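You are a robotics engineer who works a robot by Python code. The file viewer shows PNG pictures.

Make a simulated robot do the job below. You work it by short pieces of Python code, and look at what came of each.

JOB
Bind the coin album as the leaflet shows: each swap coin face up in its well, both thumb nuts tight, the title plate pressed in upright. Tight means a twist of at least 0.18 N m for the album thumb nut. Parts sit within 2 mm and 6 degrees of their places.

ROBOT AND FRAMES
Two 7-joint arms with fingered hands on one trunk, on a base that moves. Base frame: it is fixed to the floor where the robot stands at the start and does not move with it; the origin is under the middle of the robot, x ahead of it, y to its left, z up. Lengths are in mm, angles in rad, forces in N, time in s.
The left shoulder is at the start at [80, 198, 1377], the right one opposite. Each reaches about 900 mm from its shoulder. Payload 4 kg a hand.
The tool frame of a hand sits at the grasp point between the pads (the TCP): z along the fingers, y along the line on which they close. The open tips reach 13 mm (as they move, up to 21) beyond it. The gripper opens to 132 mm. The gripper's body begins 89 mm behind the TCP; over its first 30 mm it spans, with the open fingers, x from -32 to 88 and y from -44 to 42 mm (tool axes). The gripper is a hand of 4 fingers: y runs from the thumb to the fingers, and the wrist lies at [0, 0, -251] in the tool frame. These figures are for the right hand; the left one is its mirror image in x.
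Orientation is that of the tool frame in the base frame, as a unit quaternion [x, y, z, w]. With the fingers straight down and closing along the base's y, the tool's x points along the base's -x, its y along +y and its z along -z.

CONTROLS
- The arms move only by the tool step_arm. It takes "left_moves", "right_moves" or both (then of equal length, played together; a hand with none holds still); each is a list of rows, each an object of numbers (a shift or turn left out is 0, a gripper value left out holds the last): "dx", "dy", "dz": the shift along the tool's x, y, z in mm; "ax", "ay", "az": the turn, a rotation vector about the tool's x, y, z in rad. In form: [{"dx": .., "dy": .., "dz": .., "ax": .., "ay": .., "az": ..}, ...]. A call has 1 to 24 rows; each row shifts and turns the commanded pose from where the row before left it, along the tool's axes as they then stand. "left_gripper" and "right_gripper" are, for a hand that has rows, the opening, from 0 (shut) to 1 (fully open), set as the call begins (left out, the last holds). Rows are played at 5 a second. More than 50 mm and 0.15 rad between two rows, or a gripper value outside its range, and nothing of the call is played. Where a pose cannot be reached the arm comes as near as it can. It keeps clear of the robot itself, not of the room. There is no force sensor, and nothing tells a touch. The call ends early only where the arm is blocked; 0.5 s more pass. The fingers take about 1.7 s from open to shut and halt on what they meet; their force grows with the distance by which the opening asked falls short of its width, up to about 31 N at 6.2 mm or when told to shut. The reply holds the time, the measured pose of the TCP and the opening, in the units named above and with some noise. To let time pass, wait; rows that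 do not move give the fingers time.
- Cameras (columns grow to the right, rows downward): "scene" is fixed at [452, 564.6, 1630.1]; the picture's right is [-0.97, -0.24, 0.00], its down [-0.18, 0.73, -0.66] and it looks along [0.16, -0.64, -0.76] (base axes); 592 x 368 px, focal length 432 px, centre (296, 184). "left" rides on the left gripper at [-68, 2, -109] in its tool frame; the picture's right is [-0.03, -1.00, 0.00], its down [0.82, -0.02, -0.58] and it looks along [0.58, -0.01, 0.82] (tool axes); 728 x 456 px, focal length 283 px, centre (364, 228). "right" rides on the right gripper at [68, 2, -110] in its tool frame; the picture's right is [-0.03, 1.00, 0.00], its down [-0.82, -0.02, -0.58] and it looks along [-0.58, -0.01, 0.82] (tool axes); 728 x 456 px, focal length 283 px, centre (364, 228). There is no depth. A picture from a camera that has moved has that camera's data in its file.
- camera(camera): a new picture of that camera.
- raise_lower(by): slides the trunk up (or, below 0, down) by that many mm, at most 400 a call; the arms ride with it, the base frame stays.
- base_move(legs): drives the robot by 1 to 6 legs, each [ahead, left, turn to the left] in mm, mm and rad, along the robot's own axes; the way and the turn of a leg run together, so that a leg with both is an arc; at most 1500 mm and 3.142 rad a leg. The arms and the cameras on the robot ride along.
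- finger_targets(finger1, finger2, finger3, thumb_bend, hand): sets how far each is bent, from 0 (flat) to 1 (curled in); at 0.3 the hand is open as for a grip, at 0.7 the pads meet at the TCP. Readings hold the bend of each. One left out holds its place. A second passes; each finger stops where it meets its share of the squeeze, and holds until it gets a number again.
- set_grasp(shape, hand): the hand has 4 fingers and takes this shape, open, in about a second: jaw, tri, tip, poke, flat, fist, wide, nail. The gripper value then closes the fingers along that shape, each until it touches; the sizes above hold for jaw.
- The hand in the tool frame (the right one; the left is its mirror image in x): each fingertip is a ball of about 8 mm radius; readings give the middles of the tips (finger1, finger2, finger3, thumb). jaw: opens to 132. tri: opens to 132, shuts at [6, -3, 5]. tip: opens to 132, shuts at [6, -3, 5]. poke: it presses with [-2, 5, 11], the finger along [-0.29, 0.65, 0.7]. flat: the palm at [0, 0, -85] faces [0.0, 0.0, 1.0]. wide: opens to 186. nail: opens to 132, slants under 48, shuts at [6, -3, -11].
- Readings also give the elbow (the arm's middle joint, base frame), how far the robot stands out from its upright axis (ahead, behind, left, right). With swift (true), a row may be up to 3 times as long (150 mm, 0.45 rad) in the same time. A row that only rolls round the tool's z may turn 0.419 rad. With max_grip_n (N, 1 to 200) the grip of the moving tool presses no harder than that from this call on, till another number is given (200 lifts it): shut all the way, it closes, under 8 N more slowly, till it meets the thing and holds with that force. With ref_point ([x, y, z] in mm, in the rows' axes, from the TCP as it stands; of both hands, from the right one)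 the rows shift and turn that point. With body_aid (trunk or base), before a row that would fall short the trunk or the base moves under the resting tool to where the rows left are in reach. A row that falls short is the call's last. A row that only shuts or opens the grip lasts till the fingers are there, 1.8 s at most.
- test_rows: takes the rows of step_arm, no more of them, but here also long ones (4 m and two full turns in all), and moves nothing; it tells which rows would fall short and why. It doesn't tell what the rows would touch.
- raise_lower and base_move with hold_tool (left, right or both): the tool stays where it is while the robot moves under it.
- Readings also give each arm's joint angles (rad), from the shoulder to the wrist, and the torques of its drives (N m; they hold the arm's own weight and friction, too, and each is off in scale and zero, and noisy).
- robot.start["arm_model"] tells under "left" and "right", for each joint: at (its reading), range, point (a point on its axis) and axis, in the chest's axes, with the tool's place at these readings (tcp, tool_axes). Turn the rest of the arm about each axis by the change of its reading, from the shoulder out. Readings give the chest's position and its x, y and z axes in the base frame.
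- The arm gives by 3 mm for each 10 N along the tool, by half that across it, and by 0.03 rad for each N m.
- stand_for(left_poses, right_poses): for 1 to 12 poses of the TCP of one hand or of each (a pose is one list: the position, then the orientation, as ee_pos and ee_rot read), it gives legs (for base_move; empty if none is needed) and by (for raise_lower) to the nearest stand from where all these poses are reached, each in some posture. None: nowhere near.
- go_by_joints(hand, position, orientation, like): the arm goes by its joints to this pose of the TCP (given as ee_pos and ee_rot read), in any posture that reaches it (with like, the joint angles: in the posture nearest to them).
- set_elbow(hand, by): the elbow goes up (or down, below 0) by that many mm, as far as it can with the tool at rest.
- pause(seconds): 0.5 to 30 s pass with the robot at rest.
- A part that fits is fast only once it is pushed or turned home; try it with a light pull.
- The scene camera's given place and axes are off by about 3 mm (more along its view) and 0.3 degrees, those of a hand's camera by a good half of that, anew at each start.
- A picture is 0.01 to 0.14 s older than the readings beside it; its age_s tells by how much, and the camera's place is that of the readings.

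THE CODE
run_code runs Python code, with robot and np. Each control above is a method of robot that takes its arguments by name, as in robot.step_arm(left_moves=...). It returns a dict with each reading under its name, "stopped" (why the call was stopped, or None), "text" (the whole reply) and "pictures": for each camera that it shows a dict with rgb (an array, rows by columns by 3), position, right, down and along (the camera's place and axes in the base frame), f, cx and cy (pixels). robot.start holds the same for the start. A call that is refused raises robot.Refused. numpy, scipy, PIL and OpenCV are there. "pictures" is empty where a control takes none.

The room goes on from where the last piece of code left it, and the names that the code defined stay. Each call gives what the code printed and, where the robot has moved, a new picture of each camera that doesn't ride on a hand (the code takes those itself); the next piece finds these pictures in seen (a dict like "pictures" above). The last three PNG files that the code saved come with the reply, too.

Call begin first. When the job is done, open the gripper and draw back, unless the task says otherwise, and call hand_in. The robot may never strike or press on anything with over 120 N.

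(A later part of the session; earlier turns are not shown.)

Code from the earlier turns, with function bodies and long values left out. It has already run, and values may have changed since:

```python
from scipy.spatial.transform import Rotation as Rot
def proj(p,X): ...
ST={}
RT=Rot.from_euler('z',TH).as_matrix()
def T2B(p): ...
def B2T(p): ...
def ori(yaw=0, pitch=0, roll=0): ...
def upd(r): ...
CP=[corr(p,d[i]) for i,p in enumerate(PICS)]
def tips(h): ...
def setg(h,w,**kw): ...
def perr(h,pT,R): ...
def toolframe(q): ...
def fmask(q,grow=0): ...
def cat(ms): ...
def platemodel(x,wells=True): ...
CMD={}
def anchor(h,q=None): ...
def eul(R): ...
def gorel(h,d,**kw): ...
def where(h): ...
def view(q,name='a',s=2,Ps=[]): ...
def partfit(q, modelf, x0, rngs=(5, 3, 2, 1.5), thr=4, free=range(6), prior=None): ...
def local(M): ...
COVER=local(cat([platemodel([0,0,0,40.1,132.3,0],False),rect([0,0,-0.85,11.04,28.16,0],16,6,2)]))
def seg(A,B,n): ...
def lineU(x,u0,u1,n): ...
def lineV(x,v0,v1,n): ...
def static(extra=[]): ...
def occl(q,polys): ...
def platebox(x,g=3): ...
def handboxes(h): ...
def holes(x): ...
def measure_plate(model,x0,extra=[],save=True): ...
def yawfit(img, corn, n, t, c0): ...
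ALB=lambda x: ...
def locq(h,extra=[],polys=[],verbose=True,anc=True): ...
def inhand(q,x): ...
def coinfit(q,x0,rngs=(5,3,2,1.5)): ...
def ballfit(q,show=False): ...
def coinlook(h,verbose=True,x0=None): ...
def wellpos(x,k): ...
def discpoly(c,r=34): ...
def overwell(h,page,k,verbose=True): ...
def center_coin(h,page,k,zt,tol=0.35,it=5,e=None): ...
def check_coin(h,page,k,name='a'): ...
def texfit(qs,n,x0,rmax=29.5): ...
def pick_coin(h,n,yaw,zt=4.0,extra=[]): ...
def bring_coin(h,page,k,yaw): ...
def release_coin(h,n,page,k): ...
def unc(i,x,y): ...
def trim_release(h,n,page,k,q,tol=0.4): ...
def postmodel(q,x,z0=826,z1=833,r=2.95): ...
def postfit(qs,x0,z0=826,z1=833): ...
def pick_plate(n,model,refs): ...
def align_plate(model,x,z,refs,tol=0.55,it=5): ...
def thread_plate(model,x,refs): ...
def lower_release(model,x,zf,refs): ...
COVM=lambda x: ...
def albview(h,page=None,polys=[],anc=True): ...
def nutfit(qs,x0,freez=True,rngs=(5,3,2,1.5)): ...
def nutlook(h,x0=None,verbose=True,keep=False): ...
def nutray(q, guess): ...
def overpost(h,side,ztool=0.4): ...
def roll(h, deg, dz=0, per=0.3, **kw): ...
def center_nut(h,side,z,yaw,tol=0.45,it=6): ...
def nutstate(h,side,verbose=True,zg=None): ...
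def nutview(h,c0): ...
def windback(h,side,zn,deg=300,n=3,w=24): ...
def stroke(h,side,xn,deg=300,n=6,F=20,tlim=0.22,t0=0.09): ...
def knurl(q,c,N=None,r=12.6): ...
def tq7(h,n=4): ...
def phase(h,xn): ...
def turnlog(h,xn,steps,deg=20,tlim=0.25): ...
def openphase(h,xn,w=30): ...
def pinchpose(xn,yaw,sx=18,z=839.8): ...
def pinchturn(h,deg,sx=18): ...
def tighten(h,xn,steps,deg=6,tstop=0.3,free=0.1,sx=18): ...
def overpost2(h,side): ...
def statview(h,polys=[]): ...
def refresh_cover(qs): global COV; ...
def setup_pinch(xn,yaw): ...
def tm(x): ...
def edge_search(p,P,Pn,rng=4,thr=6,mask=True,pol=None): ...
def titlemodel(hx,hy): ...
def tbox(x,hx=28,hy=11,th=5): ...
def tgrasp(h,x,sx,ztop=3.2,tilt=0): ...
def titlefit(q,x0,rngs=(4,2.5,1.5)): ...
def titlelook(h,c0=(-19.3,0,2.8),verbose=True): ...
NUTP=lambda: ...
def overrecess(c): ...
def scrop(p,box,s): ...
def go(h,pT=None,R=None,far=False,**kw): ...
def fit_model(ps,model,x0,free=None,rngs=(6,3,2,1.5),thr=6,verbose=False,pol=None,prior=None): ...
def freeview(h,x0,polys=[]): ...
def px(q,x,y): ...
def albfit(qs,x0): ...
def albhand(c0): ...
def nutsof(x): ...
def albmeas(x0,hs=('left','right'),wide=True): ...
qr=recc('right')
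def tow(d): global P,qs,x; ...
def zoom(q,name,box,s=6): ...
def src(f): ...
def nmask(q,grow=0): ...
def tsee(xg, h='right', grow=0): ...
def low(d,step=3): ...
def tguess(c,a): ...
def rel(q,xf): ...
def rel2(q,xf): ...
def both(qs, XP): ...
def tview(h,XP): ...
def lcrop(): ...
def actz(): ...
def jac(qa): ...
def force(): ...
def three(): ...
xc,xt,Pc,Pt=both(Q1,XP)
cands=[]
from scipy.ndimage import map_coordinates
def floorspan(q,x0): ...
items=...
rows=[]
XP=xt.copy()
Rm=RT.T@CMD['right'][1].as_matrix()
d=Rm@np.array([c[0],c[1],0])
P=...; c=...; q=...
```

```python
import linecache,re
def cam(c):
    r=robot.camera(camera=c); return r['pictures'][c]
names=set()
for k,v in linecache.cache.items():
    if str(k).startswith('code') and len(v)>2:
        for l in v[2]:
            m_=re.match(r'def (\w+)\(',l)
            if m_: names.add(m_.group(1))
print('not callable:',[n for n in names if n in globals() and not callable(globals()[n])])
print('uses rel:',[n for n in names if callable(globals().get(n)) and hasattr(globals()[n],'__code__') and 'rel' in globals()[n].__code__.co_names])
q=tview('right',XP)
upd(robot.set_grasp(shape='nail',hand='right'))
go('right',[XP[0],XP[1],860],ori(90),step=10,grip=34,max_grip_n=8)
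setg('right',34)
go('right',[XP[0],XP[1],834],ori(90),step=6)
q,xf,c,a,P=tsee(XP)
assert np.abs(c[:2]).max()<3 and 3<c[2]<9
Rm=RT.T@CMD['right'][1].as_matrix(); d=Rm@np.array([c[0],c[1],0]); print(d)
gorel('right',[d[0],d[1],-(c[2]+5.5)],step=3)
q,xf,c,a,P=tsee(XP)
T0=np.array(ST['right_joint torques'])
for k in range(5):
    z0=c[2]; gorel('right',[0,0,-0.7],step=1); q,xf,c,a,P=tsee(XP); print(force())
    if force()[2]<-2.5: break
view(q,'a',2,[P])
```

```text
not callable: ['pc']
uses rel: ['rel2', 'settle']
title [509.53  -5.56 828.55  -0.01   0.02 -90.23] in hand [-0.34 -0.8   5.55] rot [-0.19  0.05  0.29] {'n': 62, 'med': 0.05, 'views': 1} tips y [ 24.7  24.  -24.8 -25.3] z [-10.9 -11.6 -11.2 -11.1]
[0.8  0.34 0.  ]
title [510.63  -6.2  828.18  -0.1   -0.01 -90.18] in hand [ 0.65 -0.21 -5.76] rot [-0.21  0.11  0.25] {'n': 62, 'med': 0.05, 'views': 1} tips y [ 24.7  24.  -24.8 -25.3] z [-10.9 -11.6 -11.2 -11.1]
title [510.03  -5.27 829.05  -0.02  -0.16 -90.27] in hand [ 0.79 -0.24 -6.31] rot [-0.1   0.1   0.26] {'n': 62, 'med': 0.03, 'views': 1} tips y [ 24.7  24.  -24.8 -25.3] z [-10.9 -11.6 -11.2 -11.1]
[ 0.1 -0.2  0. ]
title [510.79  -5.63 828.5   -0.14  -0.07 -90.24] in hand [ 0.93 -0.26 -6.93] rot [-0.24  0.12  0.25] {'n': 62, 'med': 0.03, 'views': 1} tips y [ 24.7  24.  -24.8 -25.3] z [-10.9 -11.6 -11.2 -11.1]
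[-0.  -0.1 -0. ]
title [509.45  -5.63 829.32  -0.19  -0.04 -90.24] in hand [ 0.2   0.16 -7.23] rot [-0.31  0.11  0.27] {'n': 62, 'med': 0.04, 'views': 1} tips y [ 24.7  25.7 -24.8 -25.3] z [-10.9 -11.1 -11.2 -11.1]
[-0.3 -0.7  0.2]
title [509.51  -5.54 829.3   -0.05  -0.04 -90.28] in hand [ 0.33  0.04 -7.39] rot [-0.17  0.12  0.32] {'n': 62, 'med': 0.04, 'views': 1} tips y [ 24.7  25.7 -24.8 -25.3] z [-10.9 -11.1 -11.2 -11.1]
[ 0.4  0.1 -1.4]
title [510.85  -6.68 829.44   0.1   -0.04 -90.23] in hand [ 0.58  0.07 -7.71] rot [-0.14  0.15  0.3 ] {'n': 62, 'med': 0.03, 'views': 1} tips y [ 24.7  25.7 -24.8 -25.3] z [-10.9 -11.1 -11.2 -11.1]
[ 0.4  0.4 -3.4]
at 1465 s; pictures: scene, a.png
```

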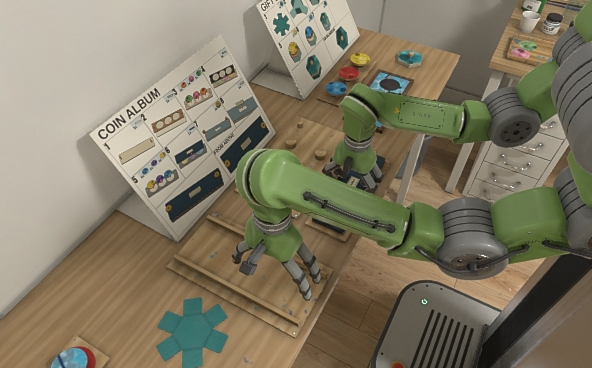

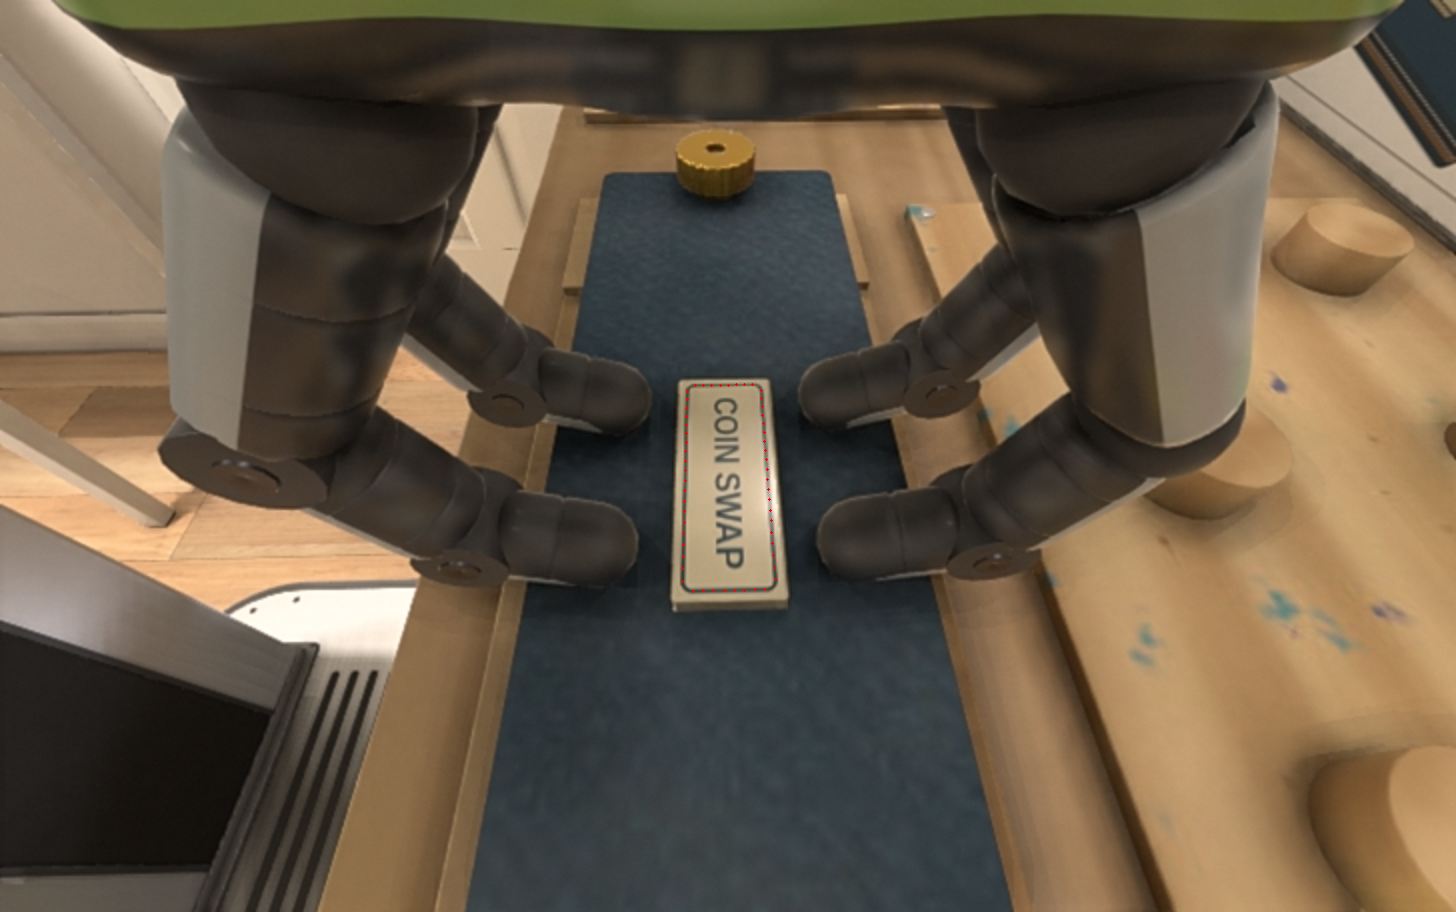

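```python
setg('right',0,max_grip_n=8)
upd(robot.pause(seconds=1.0))
q,xf,c,a,P=tsee(XP); q2,e,Pc,xw=rel2(q,xf); print('F',force())
for k in range(5):
    gorel('right',[0,0,1.0],step=1)
    q,xf,c,a,P=tsee(xf); q2,e,Pc,xw=rel2(q,xf); print('F',force(),'cmd',where('right')[0][2])
    if e[2]>1.0: break
zoom(q,'b',(540,320,920,640),6)
```

```text
title [510.92  -6.44 828.49  -0.16  -0.16 -90.23] in hand [ 0.67 -0.49 -7.25] rot [-0.42  0.26  0.14] {'n': 37, 'med': 0.02, 'views': 1} tips y [ 13.4  13.7 -15.6 -14.6] z [-10.7 -10.9 -10.1 -11.1]
loce right 76 med 0.16 dT [0.08 1.2  0.28] [-0.31  1.27  0.51]
tool [510.37  -4.59 821.5 ] [89.94  0.19  0.09] top [510.83  -5.27 828.75  -0.23  -0.18 -90.2 ] bottom-recess [-0.11 -0.51 -0.55] yaw -0.15046091560943628
cover [510.94  -4.78 823.98   0.     0.    -0.08] {'n': 41, 'med': 0.06, 'views': 1} ERR [-0.13 -0.51 -0.43 -0.13]
F [ 1.3  1.  -7.2]
title [510.92  -6.4  828.45  -0.14  -0.16 -90.22] in hand [ 0.67 -0.48 -7.18] rot [-0.32  0.21  0.15] {'n': 37, 'med': 0.02, 'views': 1} tips y [ 13.4  13.7 -15.6 -14.6] z [-10.7 -10.9 -10.1 -11.1]
loce right 77 med 0.13 dT [0.07 1.19 0.3 ] [-0.19  1.12  0.57]
tool [510.37  -4.55 821.55] [89.96  0.11  0.04] top [510.83  -5.23 828.73  -0.21  -0.18 -90.19] bottom-recess [-0.11 -0.46 -0.57] yaw -0.1375348332936641
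cover [510.94  -4.78 823.96   0.     0.    -0.08] {'n': 40, 'med': 0.09, 'views': 1} ERR [-0.12 -0.46 -0.43 -0.11]
F [-0.5  0.2 -2.8] cmd 820.4544314161541
title [510.91  -6.4  828.45  -0.15  -0.17 -90.23] in hand [ 0.67 -0.48 -7.18] rot [-0.32  0.22  0.15] {'n': 37, 'med': 0.02, 'views': 1} tips y [ 13.4  13.7 -15.6 -14.6] z [-10.7 -10.9 -10.1 -11.1]
loce right 77 med 0.15 dT [0.1  1.16 0.28] [-0.12  1.28  0.57]
tool [510.37  -4.57 821.54] [89.96  0.1   0.04] top [510.84  -5.25 828.72  -0.22  -0.18 -90.2 ] bottom-recess [-0.11 -0.48 -0.58] yaw -0.1446665738275856
cover [510.93  -4.78 823.95   0.     0.    -0.08] {'n': 40, 'med': 0.09, 'views': 1} ERR [-0.12 -0.48 -0.43 -0.12]
F [-0.7  0.2 -2.6] cmd 821.4544314161541
title [509.77  -5.96 827.71  -0.11  -0.19 -90.17] in hand [ 0.68 -0.47 -6.89] rot [-0.12  0.2   0.16] {'n': 37, 'med': 0.03, 'views': 1} tips y [ 13.4  13.7 -15.6 -14.6] z [-10.7 -10.9 -10.1 -11.1]
loce right 76 med 0.17 dT [ 1.08 -0.23  1.09] [ 0.86  0.28 -0.53]
tool [510.38  -5.41 821.97] [89.96 -0.    0.06] top [510.85  -6.1  828.86  -0.13  -0.15 -90.2 ] bottom-recess [-0.08 -1.33 -0.44] yaw -0.14804602508187534
cover [510.94  -4.78 824.     0.     0.    -0.08] {'n': 40, 'med': 0.1, 'views': 1} ERR [-0.1  -1.33 -0.35 -0.12]
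F [ 0.9 -0.   3.6] cmd 822.4544314161541
title [511.59  -5.58 830.92  -0.1   -0.1  -89.93] in hand [ 0.67 -0.45 -6.84] rot [-0.29  0.24 -0.01] {'n': 37, 'med': 0.03, 'views': 1} tips y [ 13.4  14.  -15.6 -14.6] z [-10.7  -9.4 -10.1 -11.1]
loce right 75 med 0.14 dT [-0.35  0.08 -0.44] [-0.33  1.02 -0.95]
tool [510.77  -4.84 823.62] [90.01  0.13  0.12] top [511.2   -5.53 830.46  -0.16  -0.12 -89.99] bottom-recess [ 0.26 -0.76  1.16] yaw 0.0676149136280271
cover [510.94  -4.78 823.99   0.     0.    -0.08] {'n': 39, 'med': 0.08, 'views': 1} ERR [ 0.24 -0.76  1.27  0.09]
F [-0.2 -0.4  0.5] cmd 823.4544314161541
at 1472 s; pictures: scene, b.png
```

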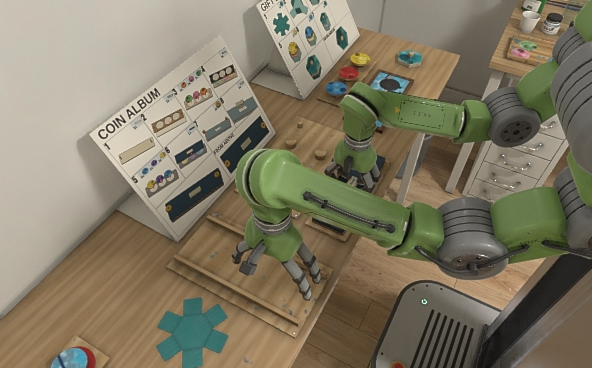

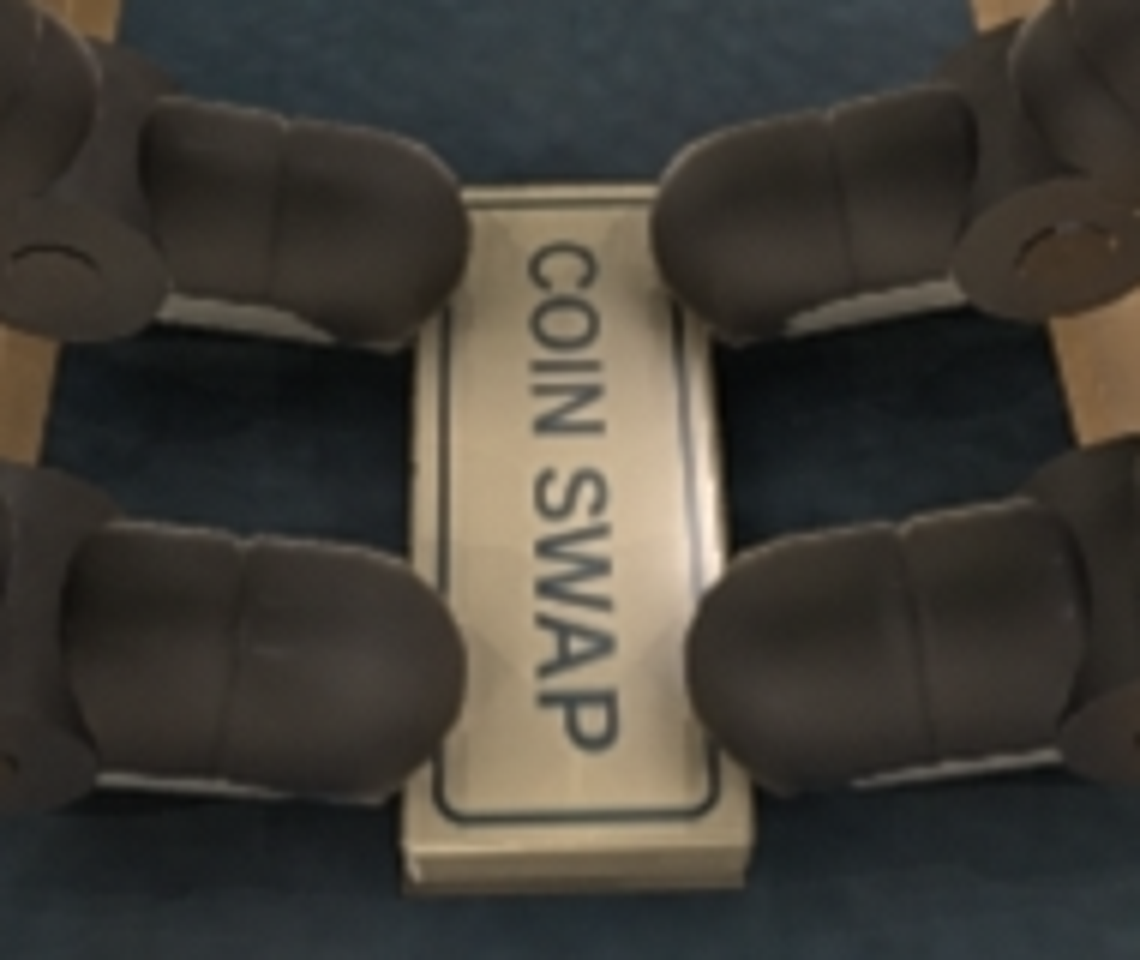

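```python
import io,contextlib
def meas(tag=''):
    global q,xf,c,a,q2,e,xw
    with contextlib.redirect_stdout(io.StringIO()):
        q,xf,c,a,P=tsee(xf); q2,e,Pc,xw=rel2(q,xf)
    Fs=[force()]
    for i in range(2): upd(robot.pause(seconds=0.5)); Fs.append(force())
    print(tag,'cmd',np.round(where('right')[0],2),'tool',np.round(B2T(toolframe(q2)[0]),2),'ERR',np.round(e,2),'tilt',np.round(xw[3:5],2),'inhand',np.round(c,2),'F',np.round(np.mean(Fs,0),1))
    return np.mean(Fs,0)
meas('start')
for k in range(4):
    gorel('right',[0,0,-0.6],step=1); F=meas('down')
    if e[2]<-0.3 or F[2]<-2: break
zoom(q,'b',(540,320,920,640),6)
```

```text
start cmd [511.69  -4.73 823.45] tool [510.78  -4.87 823.58] ERR [ 0.25 -0.79  1.26  0.07] tilt [-0.15 -0.15] inhand [ 0.68 -0.44 -6.86] F [ 0.3  0.1 -0.1]
down cmd [511.69  -4.73 822.85] tool [510.79  -4.84 823.59] ERR [ 0.26 -0.76  1.26  0.08] tilt [-0.16 -0.15] inhand [ 0.68 -0.44 -6.85] F [-0.1 -0.1  0.2]
down cmd [511.69  -4.73 822.25] tool [510.7   -4.81 823.17] ERR [ 0.25 -0.78  0.57  0.05] tilt [-0.19  0.26] inhand [ 0.77 -0.5  -6.59] F [-0.1  0.1  0.1]
down cmd [511.69  -4.73 821.65] tool [510.7   -4.74 822.11] ERR [ 0.27 -0.72 -0.43  0.  ] tilt [-0.15 -0.02] inhand [ 0.76 -0.52 -6.63] F [-0.1  0.4 -1.4]
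at 1479 s; pictures: scene, b.png
```

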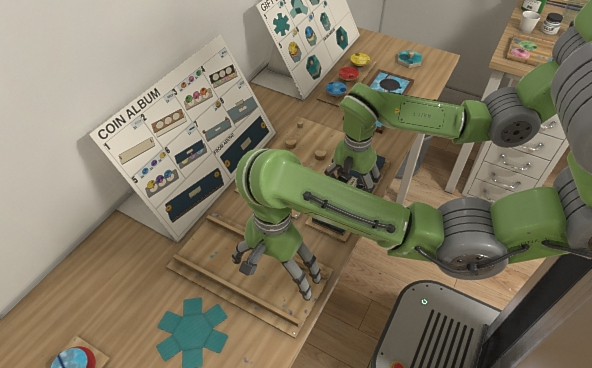

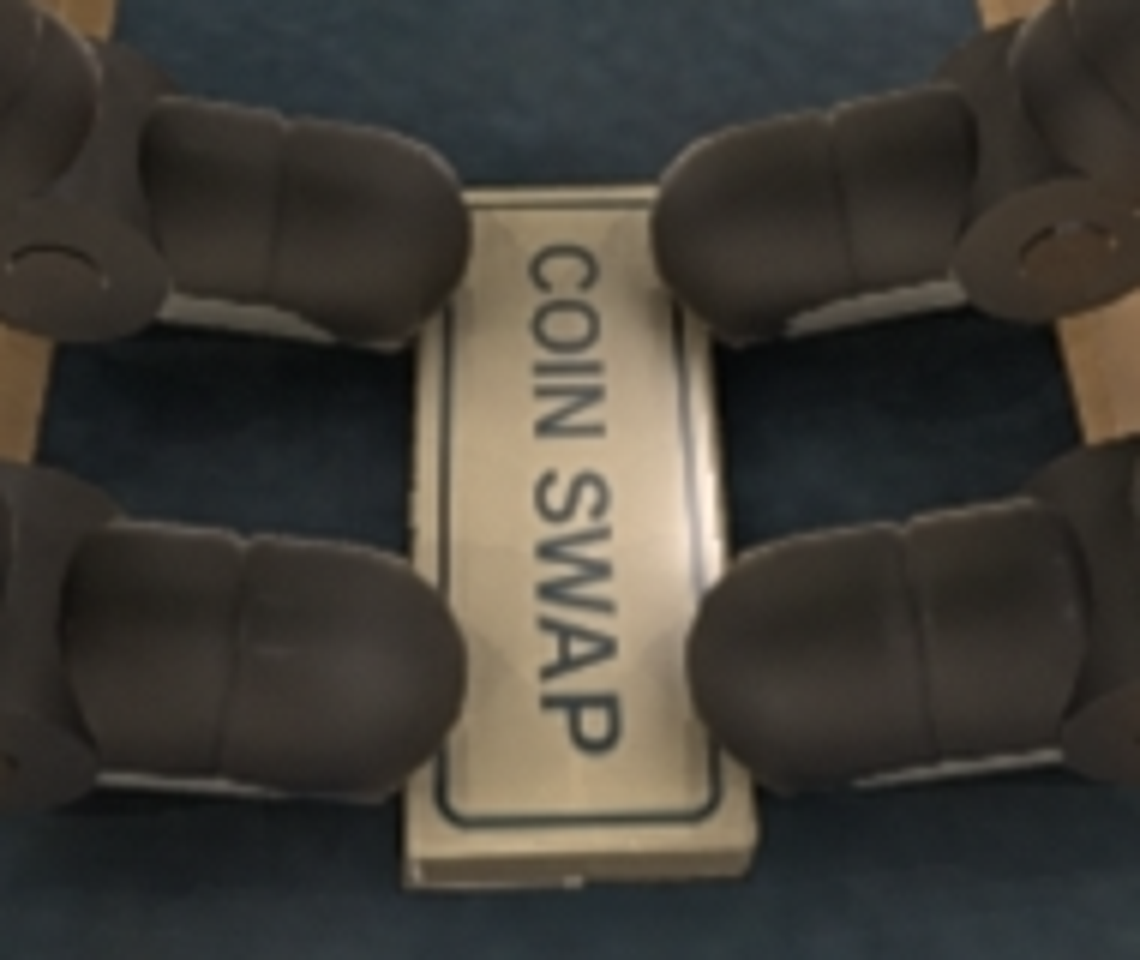

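```python
for k in range(3):
    gorel('right',[0,0,0.6],step=1); print('F now',force()); F=meas('up')
    if e[2]>0.2: break
for k in range(4):
    gorel('right',[-0.1,0,-0.6],step=1); F=meas('down')
    if e[2]<-0.3 or F[2]<-2: break
```

```text
F now [-0.3  0.6 -1.5]
up cmd [511.69  -4.73 822.25] tool [510.68  -4.7  822.11] ERR [ 0.25 -0.68 -0.44  0.01] tilt [-0.22 -0.04] inhand [ 0.76 -0.53 -6.63] F [-0.1  0.4 -1.5]
F now [ 0.   0.5 -0.3]
up cmd [511.69  -4.73 822.85] tool [510.52  -4.58 823.64] ERR [ 0.11 -0.53  0.99  0.05] tilt [-0.23  0.18] inhand [ 0.73 -0.55 -6.55] F [-0.3 -0.4  0.6]
down cmd [511.59  -4.73 822.25] tool [510.55  -4.61 823.27] ERR [ 0.18 -0.58  0.4   0.14] tilt [-0.11  0.66] inhand [ 0.8  -0.58 -6.24] F [-0.3  0.4 -0.3]
down cmd [511.49  -4.73 821.65] tool [510.66  -5.23 822.73] ERR [ 0.26 -1.18 -0.25  0.1 ] tilt [-0.16  0.59] inhand [ 0.77 -0.56 -6.21] F [ 1.5  0.2 -0.6]
down cmd [511.39  -4.73 821.05] tool [510.7   -5.29 822.74] ERR [ 0.29 -1.26 -0.18  0.04] tilt [-0.15  0.54] inhand [ 0.8  -0.54 -6.25] F [ 1.2 -0.3  0.2]
down cmd [511.29  -4.73 820.45] tool [510.74  -5.23 822.35] ERR [ 0.33 -1.25 -0.43  0.01] tilt [0.02 0.11] inhand [ 0.82 -0.54 -6.39] F [ 1.2  0.7 -2.9]
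at 1491 s; pictures: scene
```

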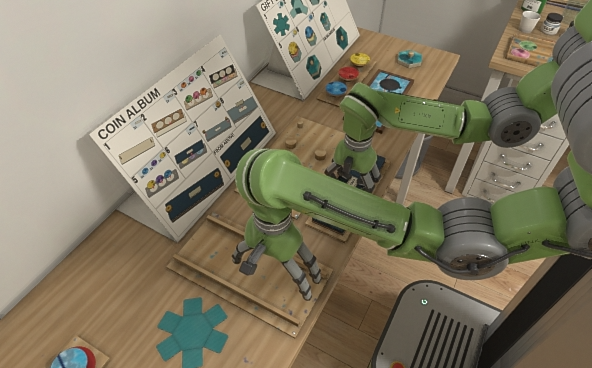

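```python
def nails_down():
    for k in range(5):
        F=meas('nails')
        if c[2]<-7.2 or F[2]<-2.5: break
        gorel('right',[0,0,-0.7],step=1)
setg('right',34,max_grip_n=2)
nails_down()
setg('right',0,max_grip_n=2); upd(robot.pause(seconds=1.5))
meas('pinched'); print(tips('right')[:,1])
for k in range(5):
    gorel('right',[0,0,0.8],step=1); F0=force(); F=meas('up'); print('F now',F0)
    if e[2]>0.3 or c[2]>-4.5: break
zoom(q,'b',(540,320,920,640),6)
```

```text
nails cmd [511.29  -4.73 820.45] tool [510.71  -5.21 821.39] ERR [ 0.28 -1.15 -0.57  0.07] tilt [-0.12  0.01] inhand [ 0.71 -0.52 -7.19] F [ 0.5  0.4 -1.2]
nails cmd [511.29  -4.73 819.75] tool [510.67  -5.23 821.36] ERR [ 0.28 -1.16 -0.61  0.07] tilt [-0.14  0.03] inhand [ 0.71 -0.56 -7.2 ] F [ 0.3  0.1 -0.8]
nails cmd [511.29  -4.73 819.05] tool [510.64  -5.16 821.21] ERR [ 0.25 -1.19 -0.63  0.07] tilt [-0.09  0.01] inhand [ 0.79 -0.57 -7.34] F [-0.1  0.1 -1.2]
pinched cmd [511.29  -4.73 819.05] tool [510.73  -5.43 821.27] ERR [-0.12 -1.18 -0.16  0.87] tilt [-0.08 -0.33] inhand [ 0.49 -0.11 -7.74] F [ 0.6  0.2 -3.4]
[ 15.6  16.2 -15.2 -17.6]
up cmd [511.29  -4.73 819.85] tool [510.64  -5.42 821.39] ERR [-0.1  -1.04 -0.32  0.88] tilt [-0.25 -0.16] inhand [ 0.38 -0.22 -7.46] F [-0.1  0.4 -2.3]
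F now [-2.4 -0.3  0.2]
up cmd [511.29  -4.73 820.65] tool [510.55  -5.43 821.6 ] ERR [-0.03 -0.88 -0.63  0.79] tilt [-0.09  0.1 ] inhand [ 0.23 -0.37 -6.95] F [0.1 0.4 0.4]
F now [-2.7 -0.9  2.1]
up cmd [511.29  -4.73 821.45] tool [510.6   -4.82 821.67] ERR [-0.02 -0.36 -0.58  0.8 ] tilt [-0.17  0.03] inhand [ 0.31 -0.28 -6.86] F [1.7 1.9 0.7]
F now [-2.   0.8  2.6]
up cmd [511.29  -4.73 822.25] tool [510.43  -4.82 822.36] ERR [-0.05 -0.43 -0.46  0.81] tilt [-0.12 -0.13] inhand [ 0.38 -0.43 -6.33] F [1.2 0.8 2.4]
F now [-1.1 -0.8  4.8]
up cmd [511.29  -4.73 823.05] tool [510.36  -4.83 822.7 ] ERR [-0.13 -0.57 -0.25  0.87] tilt [-0.31 -0.31] inhand [ 0.5  -0.44 -6.2 ] F [0.1 0.2 3.7]
F now [-1.2 -0.4  5.5]
at 1511 s; pictures: scene, b.png
```

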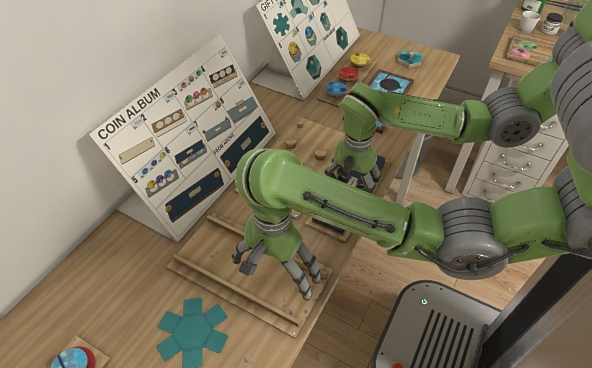

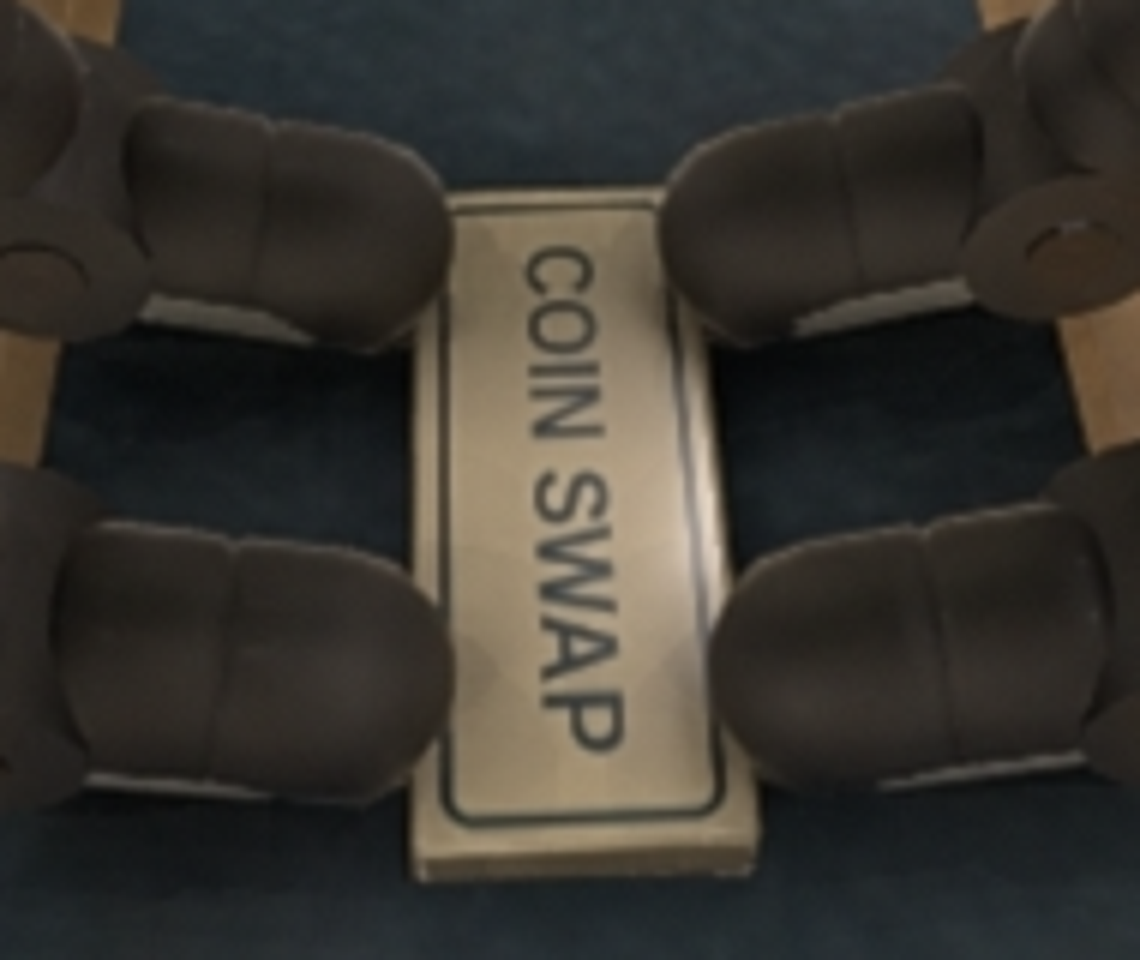

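```python
gorel('right',[0,0,-1.6],step=1); meas('eased')
print('t7',tq7('right',4))
for k in range(3):
    roll('right',0.7); meas('cw'); print(where('right')[1],'t7',tq7('right',4),tips('right')[:,1])
    if e[3]<0.2: break
zoom(q,'b',(540,320,920,640),6)
```

```text
eased cmd [511.29  -4.73 821.45] tool [510.49  -4.77 822.6 ] ERR [-0.07 -0.42 -0.54  0.79] tilt [-0.11 -0.12] inhand [ 0.41 -0.4  -6.04] F [2.1 1.5 1.6]
t7 0.048
cw cmd [511.29  -4.73 821.45] tool [510.5   -4.81 822.73] ERR [-0.09 -0.42 -0.59  0.64] tilt [ 0.05 -0.06] inhand [ 0.39 -0.36 -5.85] F [0.6 0.5 1.2]
[89.3 -0.  -0. ] t7 0.135 [ 15.5  14.3 -15.9 -17.1]
cw cmd [511.29  -4.73 821.45] tool [510.42  -4.88 822.9 ] ERR [-0.1  -0.55 -0.48  0.61] tilt [ 0.14 -0.13] inhand [ 0.42 -0.44 -5.83] F [0.5 0.5 0.9]
[88.6 -0.  -0. ] t7 0.182 [ 15.5  16.4 -15.9 -17.1]
cw cmd [511.29  -4.73 821.45] tool [510.4   -4.69 822.81] ERR [-0.12 -0.43 -0.48  0.66] tilt [ 0.11 -0.13] inhand [ 0.49 -0.44 -5.91] F [-0.5 -0.1 -0.7]
[87.9 -0.  -0. ] t7 0.203 [ 15.5  16.4 -15.9 -17.1]
at 1527 s; pictures: scene, b.png
```

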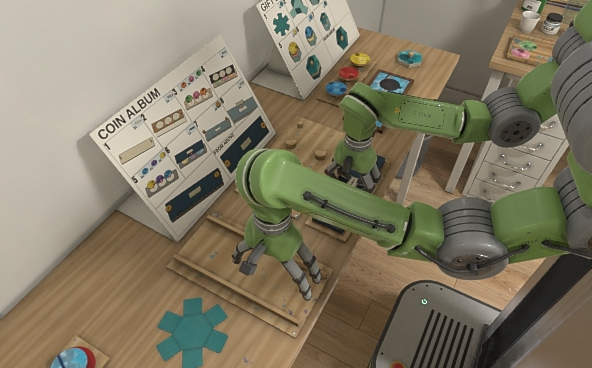

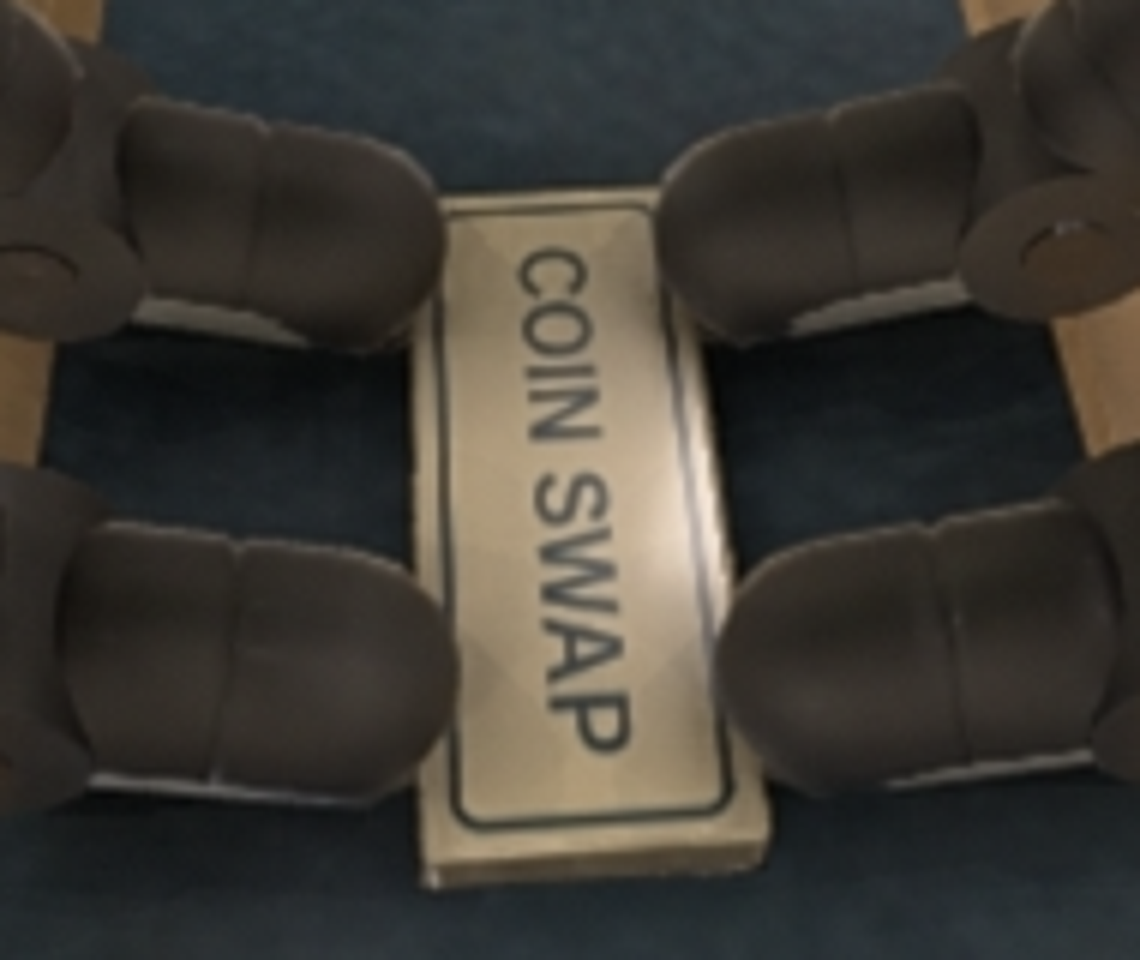

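```python
roll('right',-1.8)
setg('right',36,max_grip_n=2); upd(robot.pause(seconds=1.5))
meas('open'); print(tips('right')[:,1])
assert np.abs(tips('right')[:,1]).min()>20
gorel('right',[0,0,12],step=4); gorel('right',[0,0,32],step=10)
upd(robot.set_grasp(shape='jaw',hand='right'))
go('right',[XP[0],XP[1],866],ori(90),step=10,grip=0,max_grip_n=31)
upd(robot.pause(seconds=1.5))
q=tview('right',XP)
go('right',[XP[0],XP[1],847],ori(90),step=6)
q=tview('right',XP); print(where('right'), tips('right').tolist())
go('right',[XP[0],XP[1],845.5],ori(90),step=3)
T0=np.array(ST['right_joint torques'])
view(q,'a',2)
```

```text
open cmd [511.29  -4.73 821.45] tool [510.36  -4.69 822.19] ERR [-0.09 -0.58 -0.43  0.75] tilt [-0.02 -0.13] inhand [ 0.67 -0.49 -6.58] F [ 0.  -0.1  0.1]
[ 26.   25.7 -26.  -26.2]
(array([510.68,  -5.57, 848.02]), array([90.3 ,  0.26,  0.12])) [[18.3, 11.5, 4.7], [-18.0, 13.1, 5.2], [-17.7, -10.3, 4.9], [19.2, -13.7, 4.9]]
at 1540 s; pictures: scene, a.png
```

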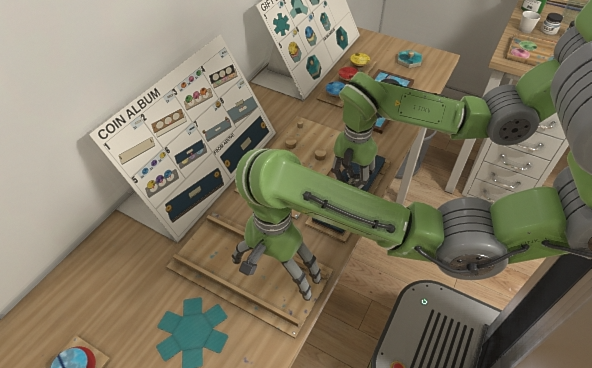

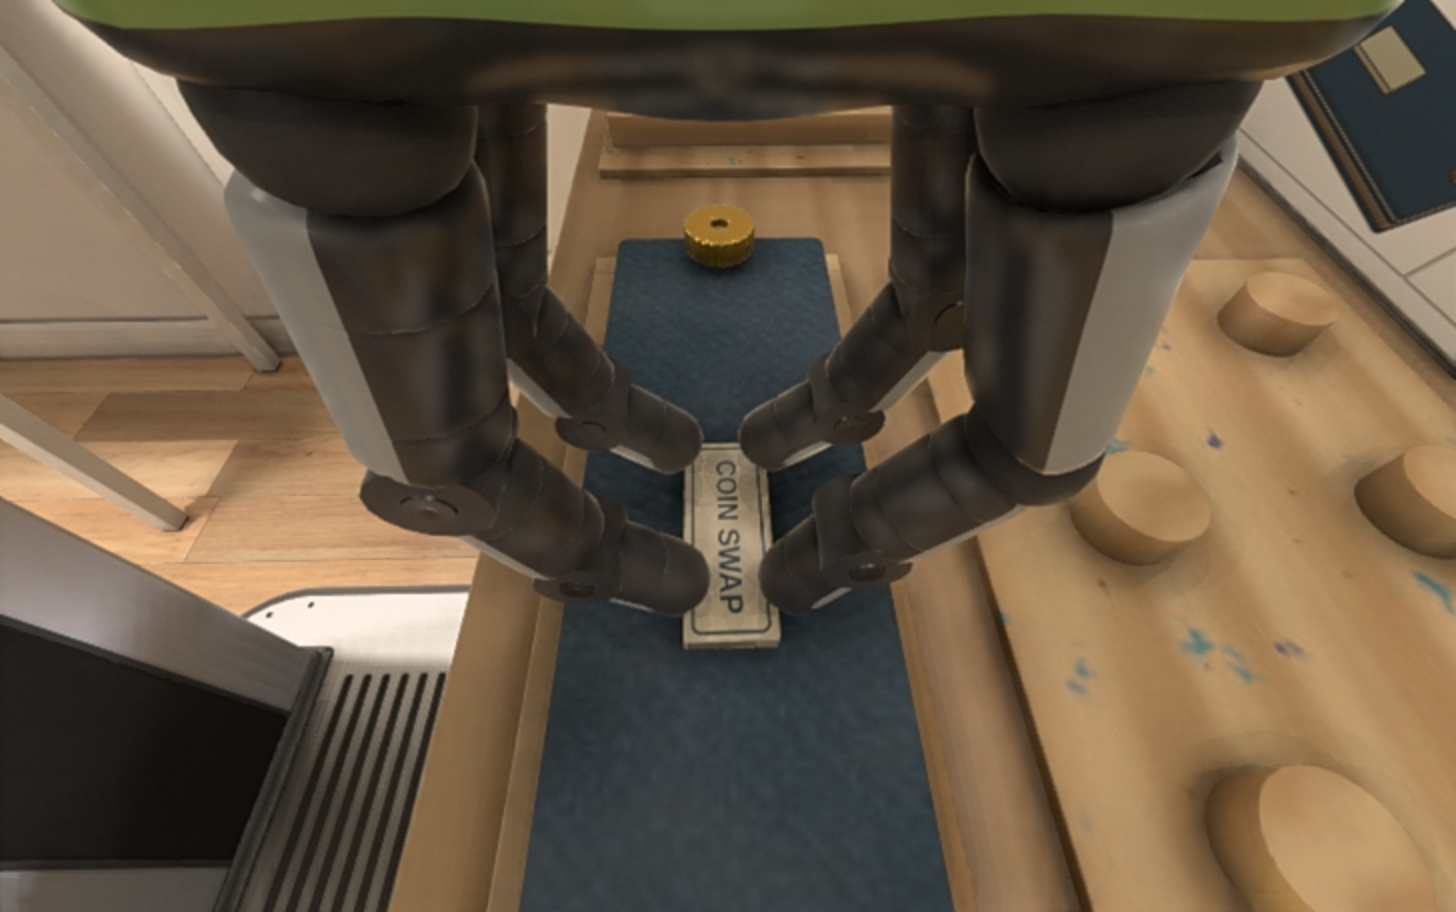

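```python
gorel('right',[0,0,8],step=4)
setg('right',30,max_grip_n=31); setg('right',0,max_grip_n=31); upd(robot.pause(seconds=1.5))
print(tips('right').tolist(),ST['right_gripper_width'],ST['right_shape'])
q=tview('right',XP); print(where('right'))
view(q,'a',2)
```

```text
[[18.1, 5.0, 4.5], [-18.9, 4.3, 4.6], [-17.6, -4.9, 3.9], [17.3, -4.6, 3.7]] 0.0 jaw
(array([510.55,  -4.83, 853.37]), array([89.79, -0.24, -0.19]))
at 1546 s; pictures: scene, a.png
```

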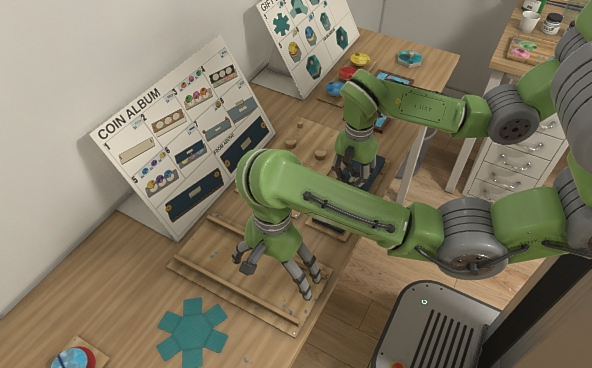

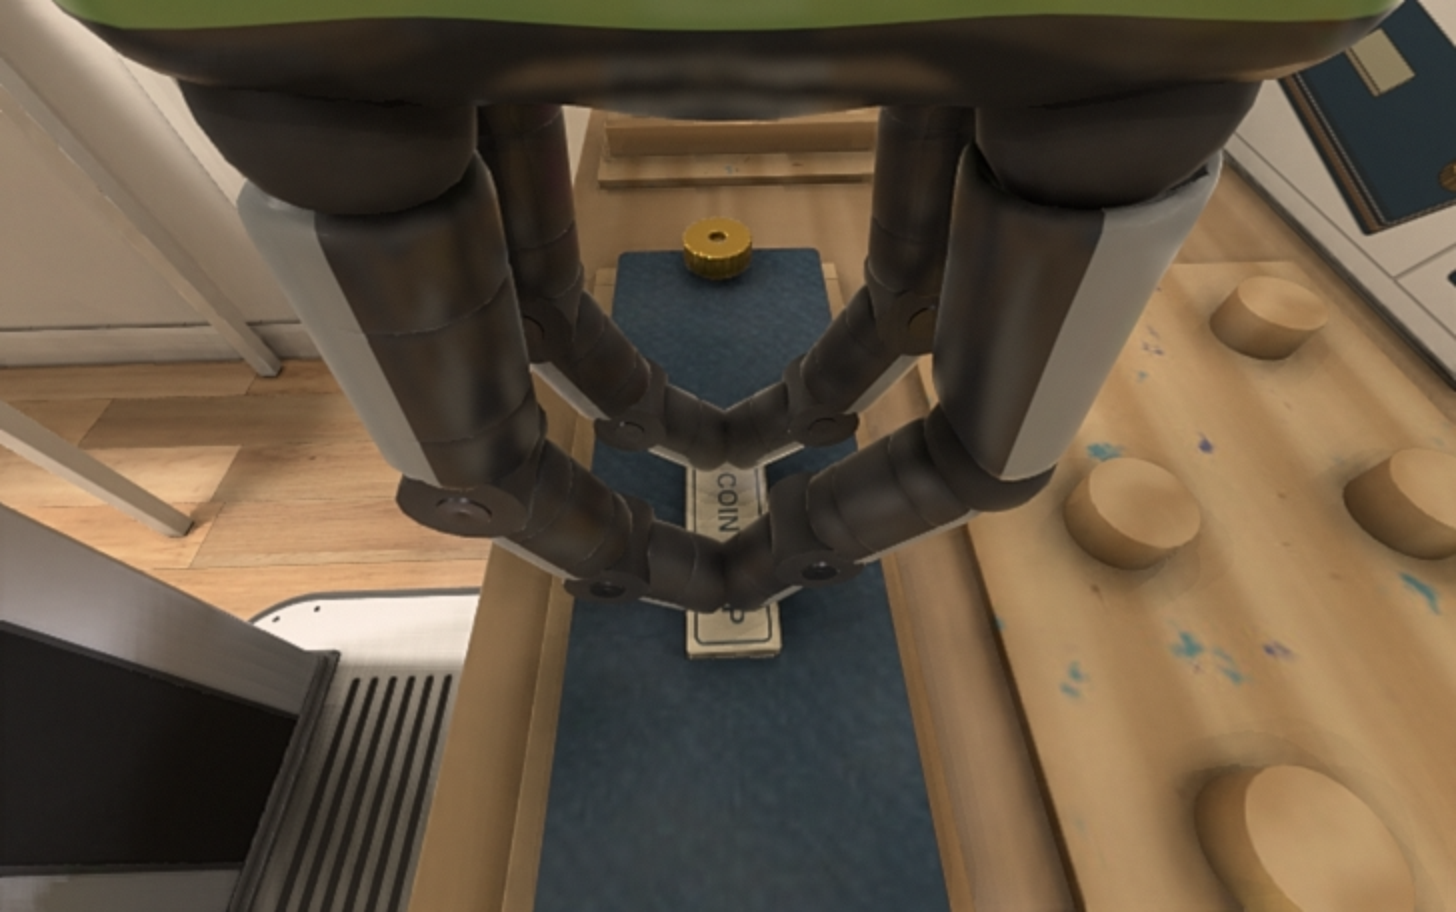

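```python
go('right',[XP[0],XP[1],845.5],ori(90),step=3)
T0=np.array(ST['right_joint torques'])
for k in range(10):
    gorel('right',[0,0,-2.0],step=1.0); F=force()
    print(k,round(where('right')[0][2],1),round(actz(),1),F)
    if F[2]<-32: break
upd(robot.pause(seconds=3)); print(force())
p=where('right')[0]; go('right',[p[0],p[1],846],CMD['right'][1],step=2)
gorel('right',[0,0,18],step=6)
Q2=three()
xc,xt,Pc,Pt=both(Q2,XP)
view(Q2[1],'a',2); zoom(Q2[1],'b',(560,480,900,680),8)
```

```text
0 843.5 843.5 [ 0.9  1.2 -1.3]
1 841.5 841.9 [ 1.7  1.3 -3.5]
2 839.5 841.7 [ 3.5  2.3 -8.1]
go right [510.89  -5.07 837.5 ] [90. -0. -0.] read err [-0.56  0.36  3.9 ] [ 7.95 -6.07  6.04] w 0.0
3 837.5 841.4 [  6.    3.7 -13.7]
go right [510.89  -5.07 835.5 ] [90. -0. -0.] read err [-0.93  0.99  5.5 ] [ 7.95 -6.07  6.04] w 0.0
4 835.5 841.0 [  5.9   4.1 -15. ]
go right [510.89  -5.07 833.5 ] [90. -0. -0.] read err [-0.93  0.99  7.4 ] [ 6.36 -4.85  6.04] w 0.0
5 833.5 840.9 [  6.6   5.5 -19.5]
go right [510.89  -5.07 831.5 ] [90. -0. -0.] read err [-0.96  1.08  9.3 ] [ 6.74 -7.66  6.04] w 0.0
6 831.5 840.8 [  5.3   5.1 -21.7]
go right [510.89  -5.07 829.5 ] [90. -0. -0.] read err [-0.86  1.11 11.2 ] [10.75 -5.69  3.24] w 0.0
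7 829.5 840.7 [  5.8   6.7 -25.8]
go right [510.89  -5.07 827.5 ] [90. -0. -0.] read err [-0.96  1.08 13.1 ] [ 9.54 -7.28  3.24] w 0.0
8 827.5 840.6 [  8.7   8.7 -32.1]
[  7.    7.4 -29.6]
cover [511.07  -4.65 823.72  -0.14  -0.21  -0.05] {'n': 169, 'med': 0.13, 'views': 3} 
title [511.03  -5.07 828.04   0.22  -0.02 -89.24] {'n': 171, 'med': 0.09, 'views': 3} 
title-cover [-0.04 -0.42  4.32  0.36  0.19  0.81]
at 1569 s; pictures: scene, a.png, b.png
```

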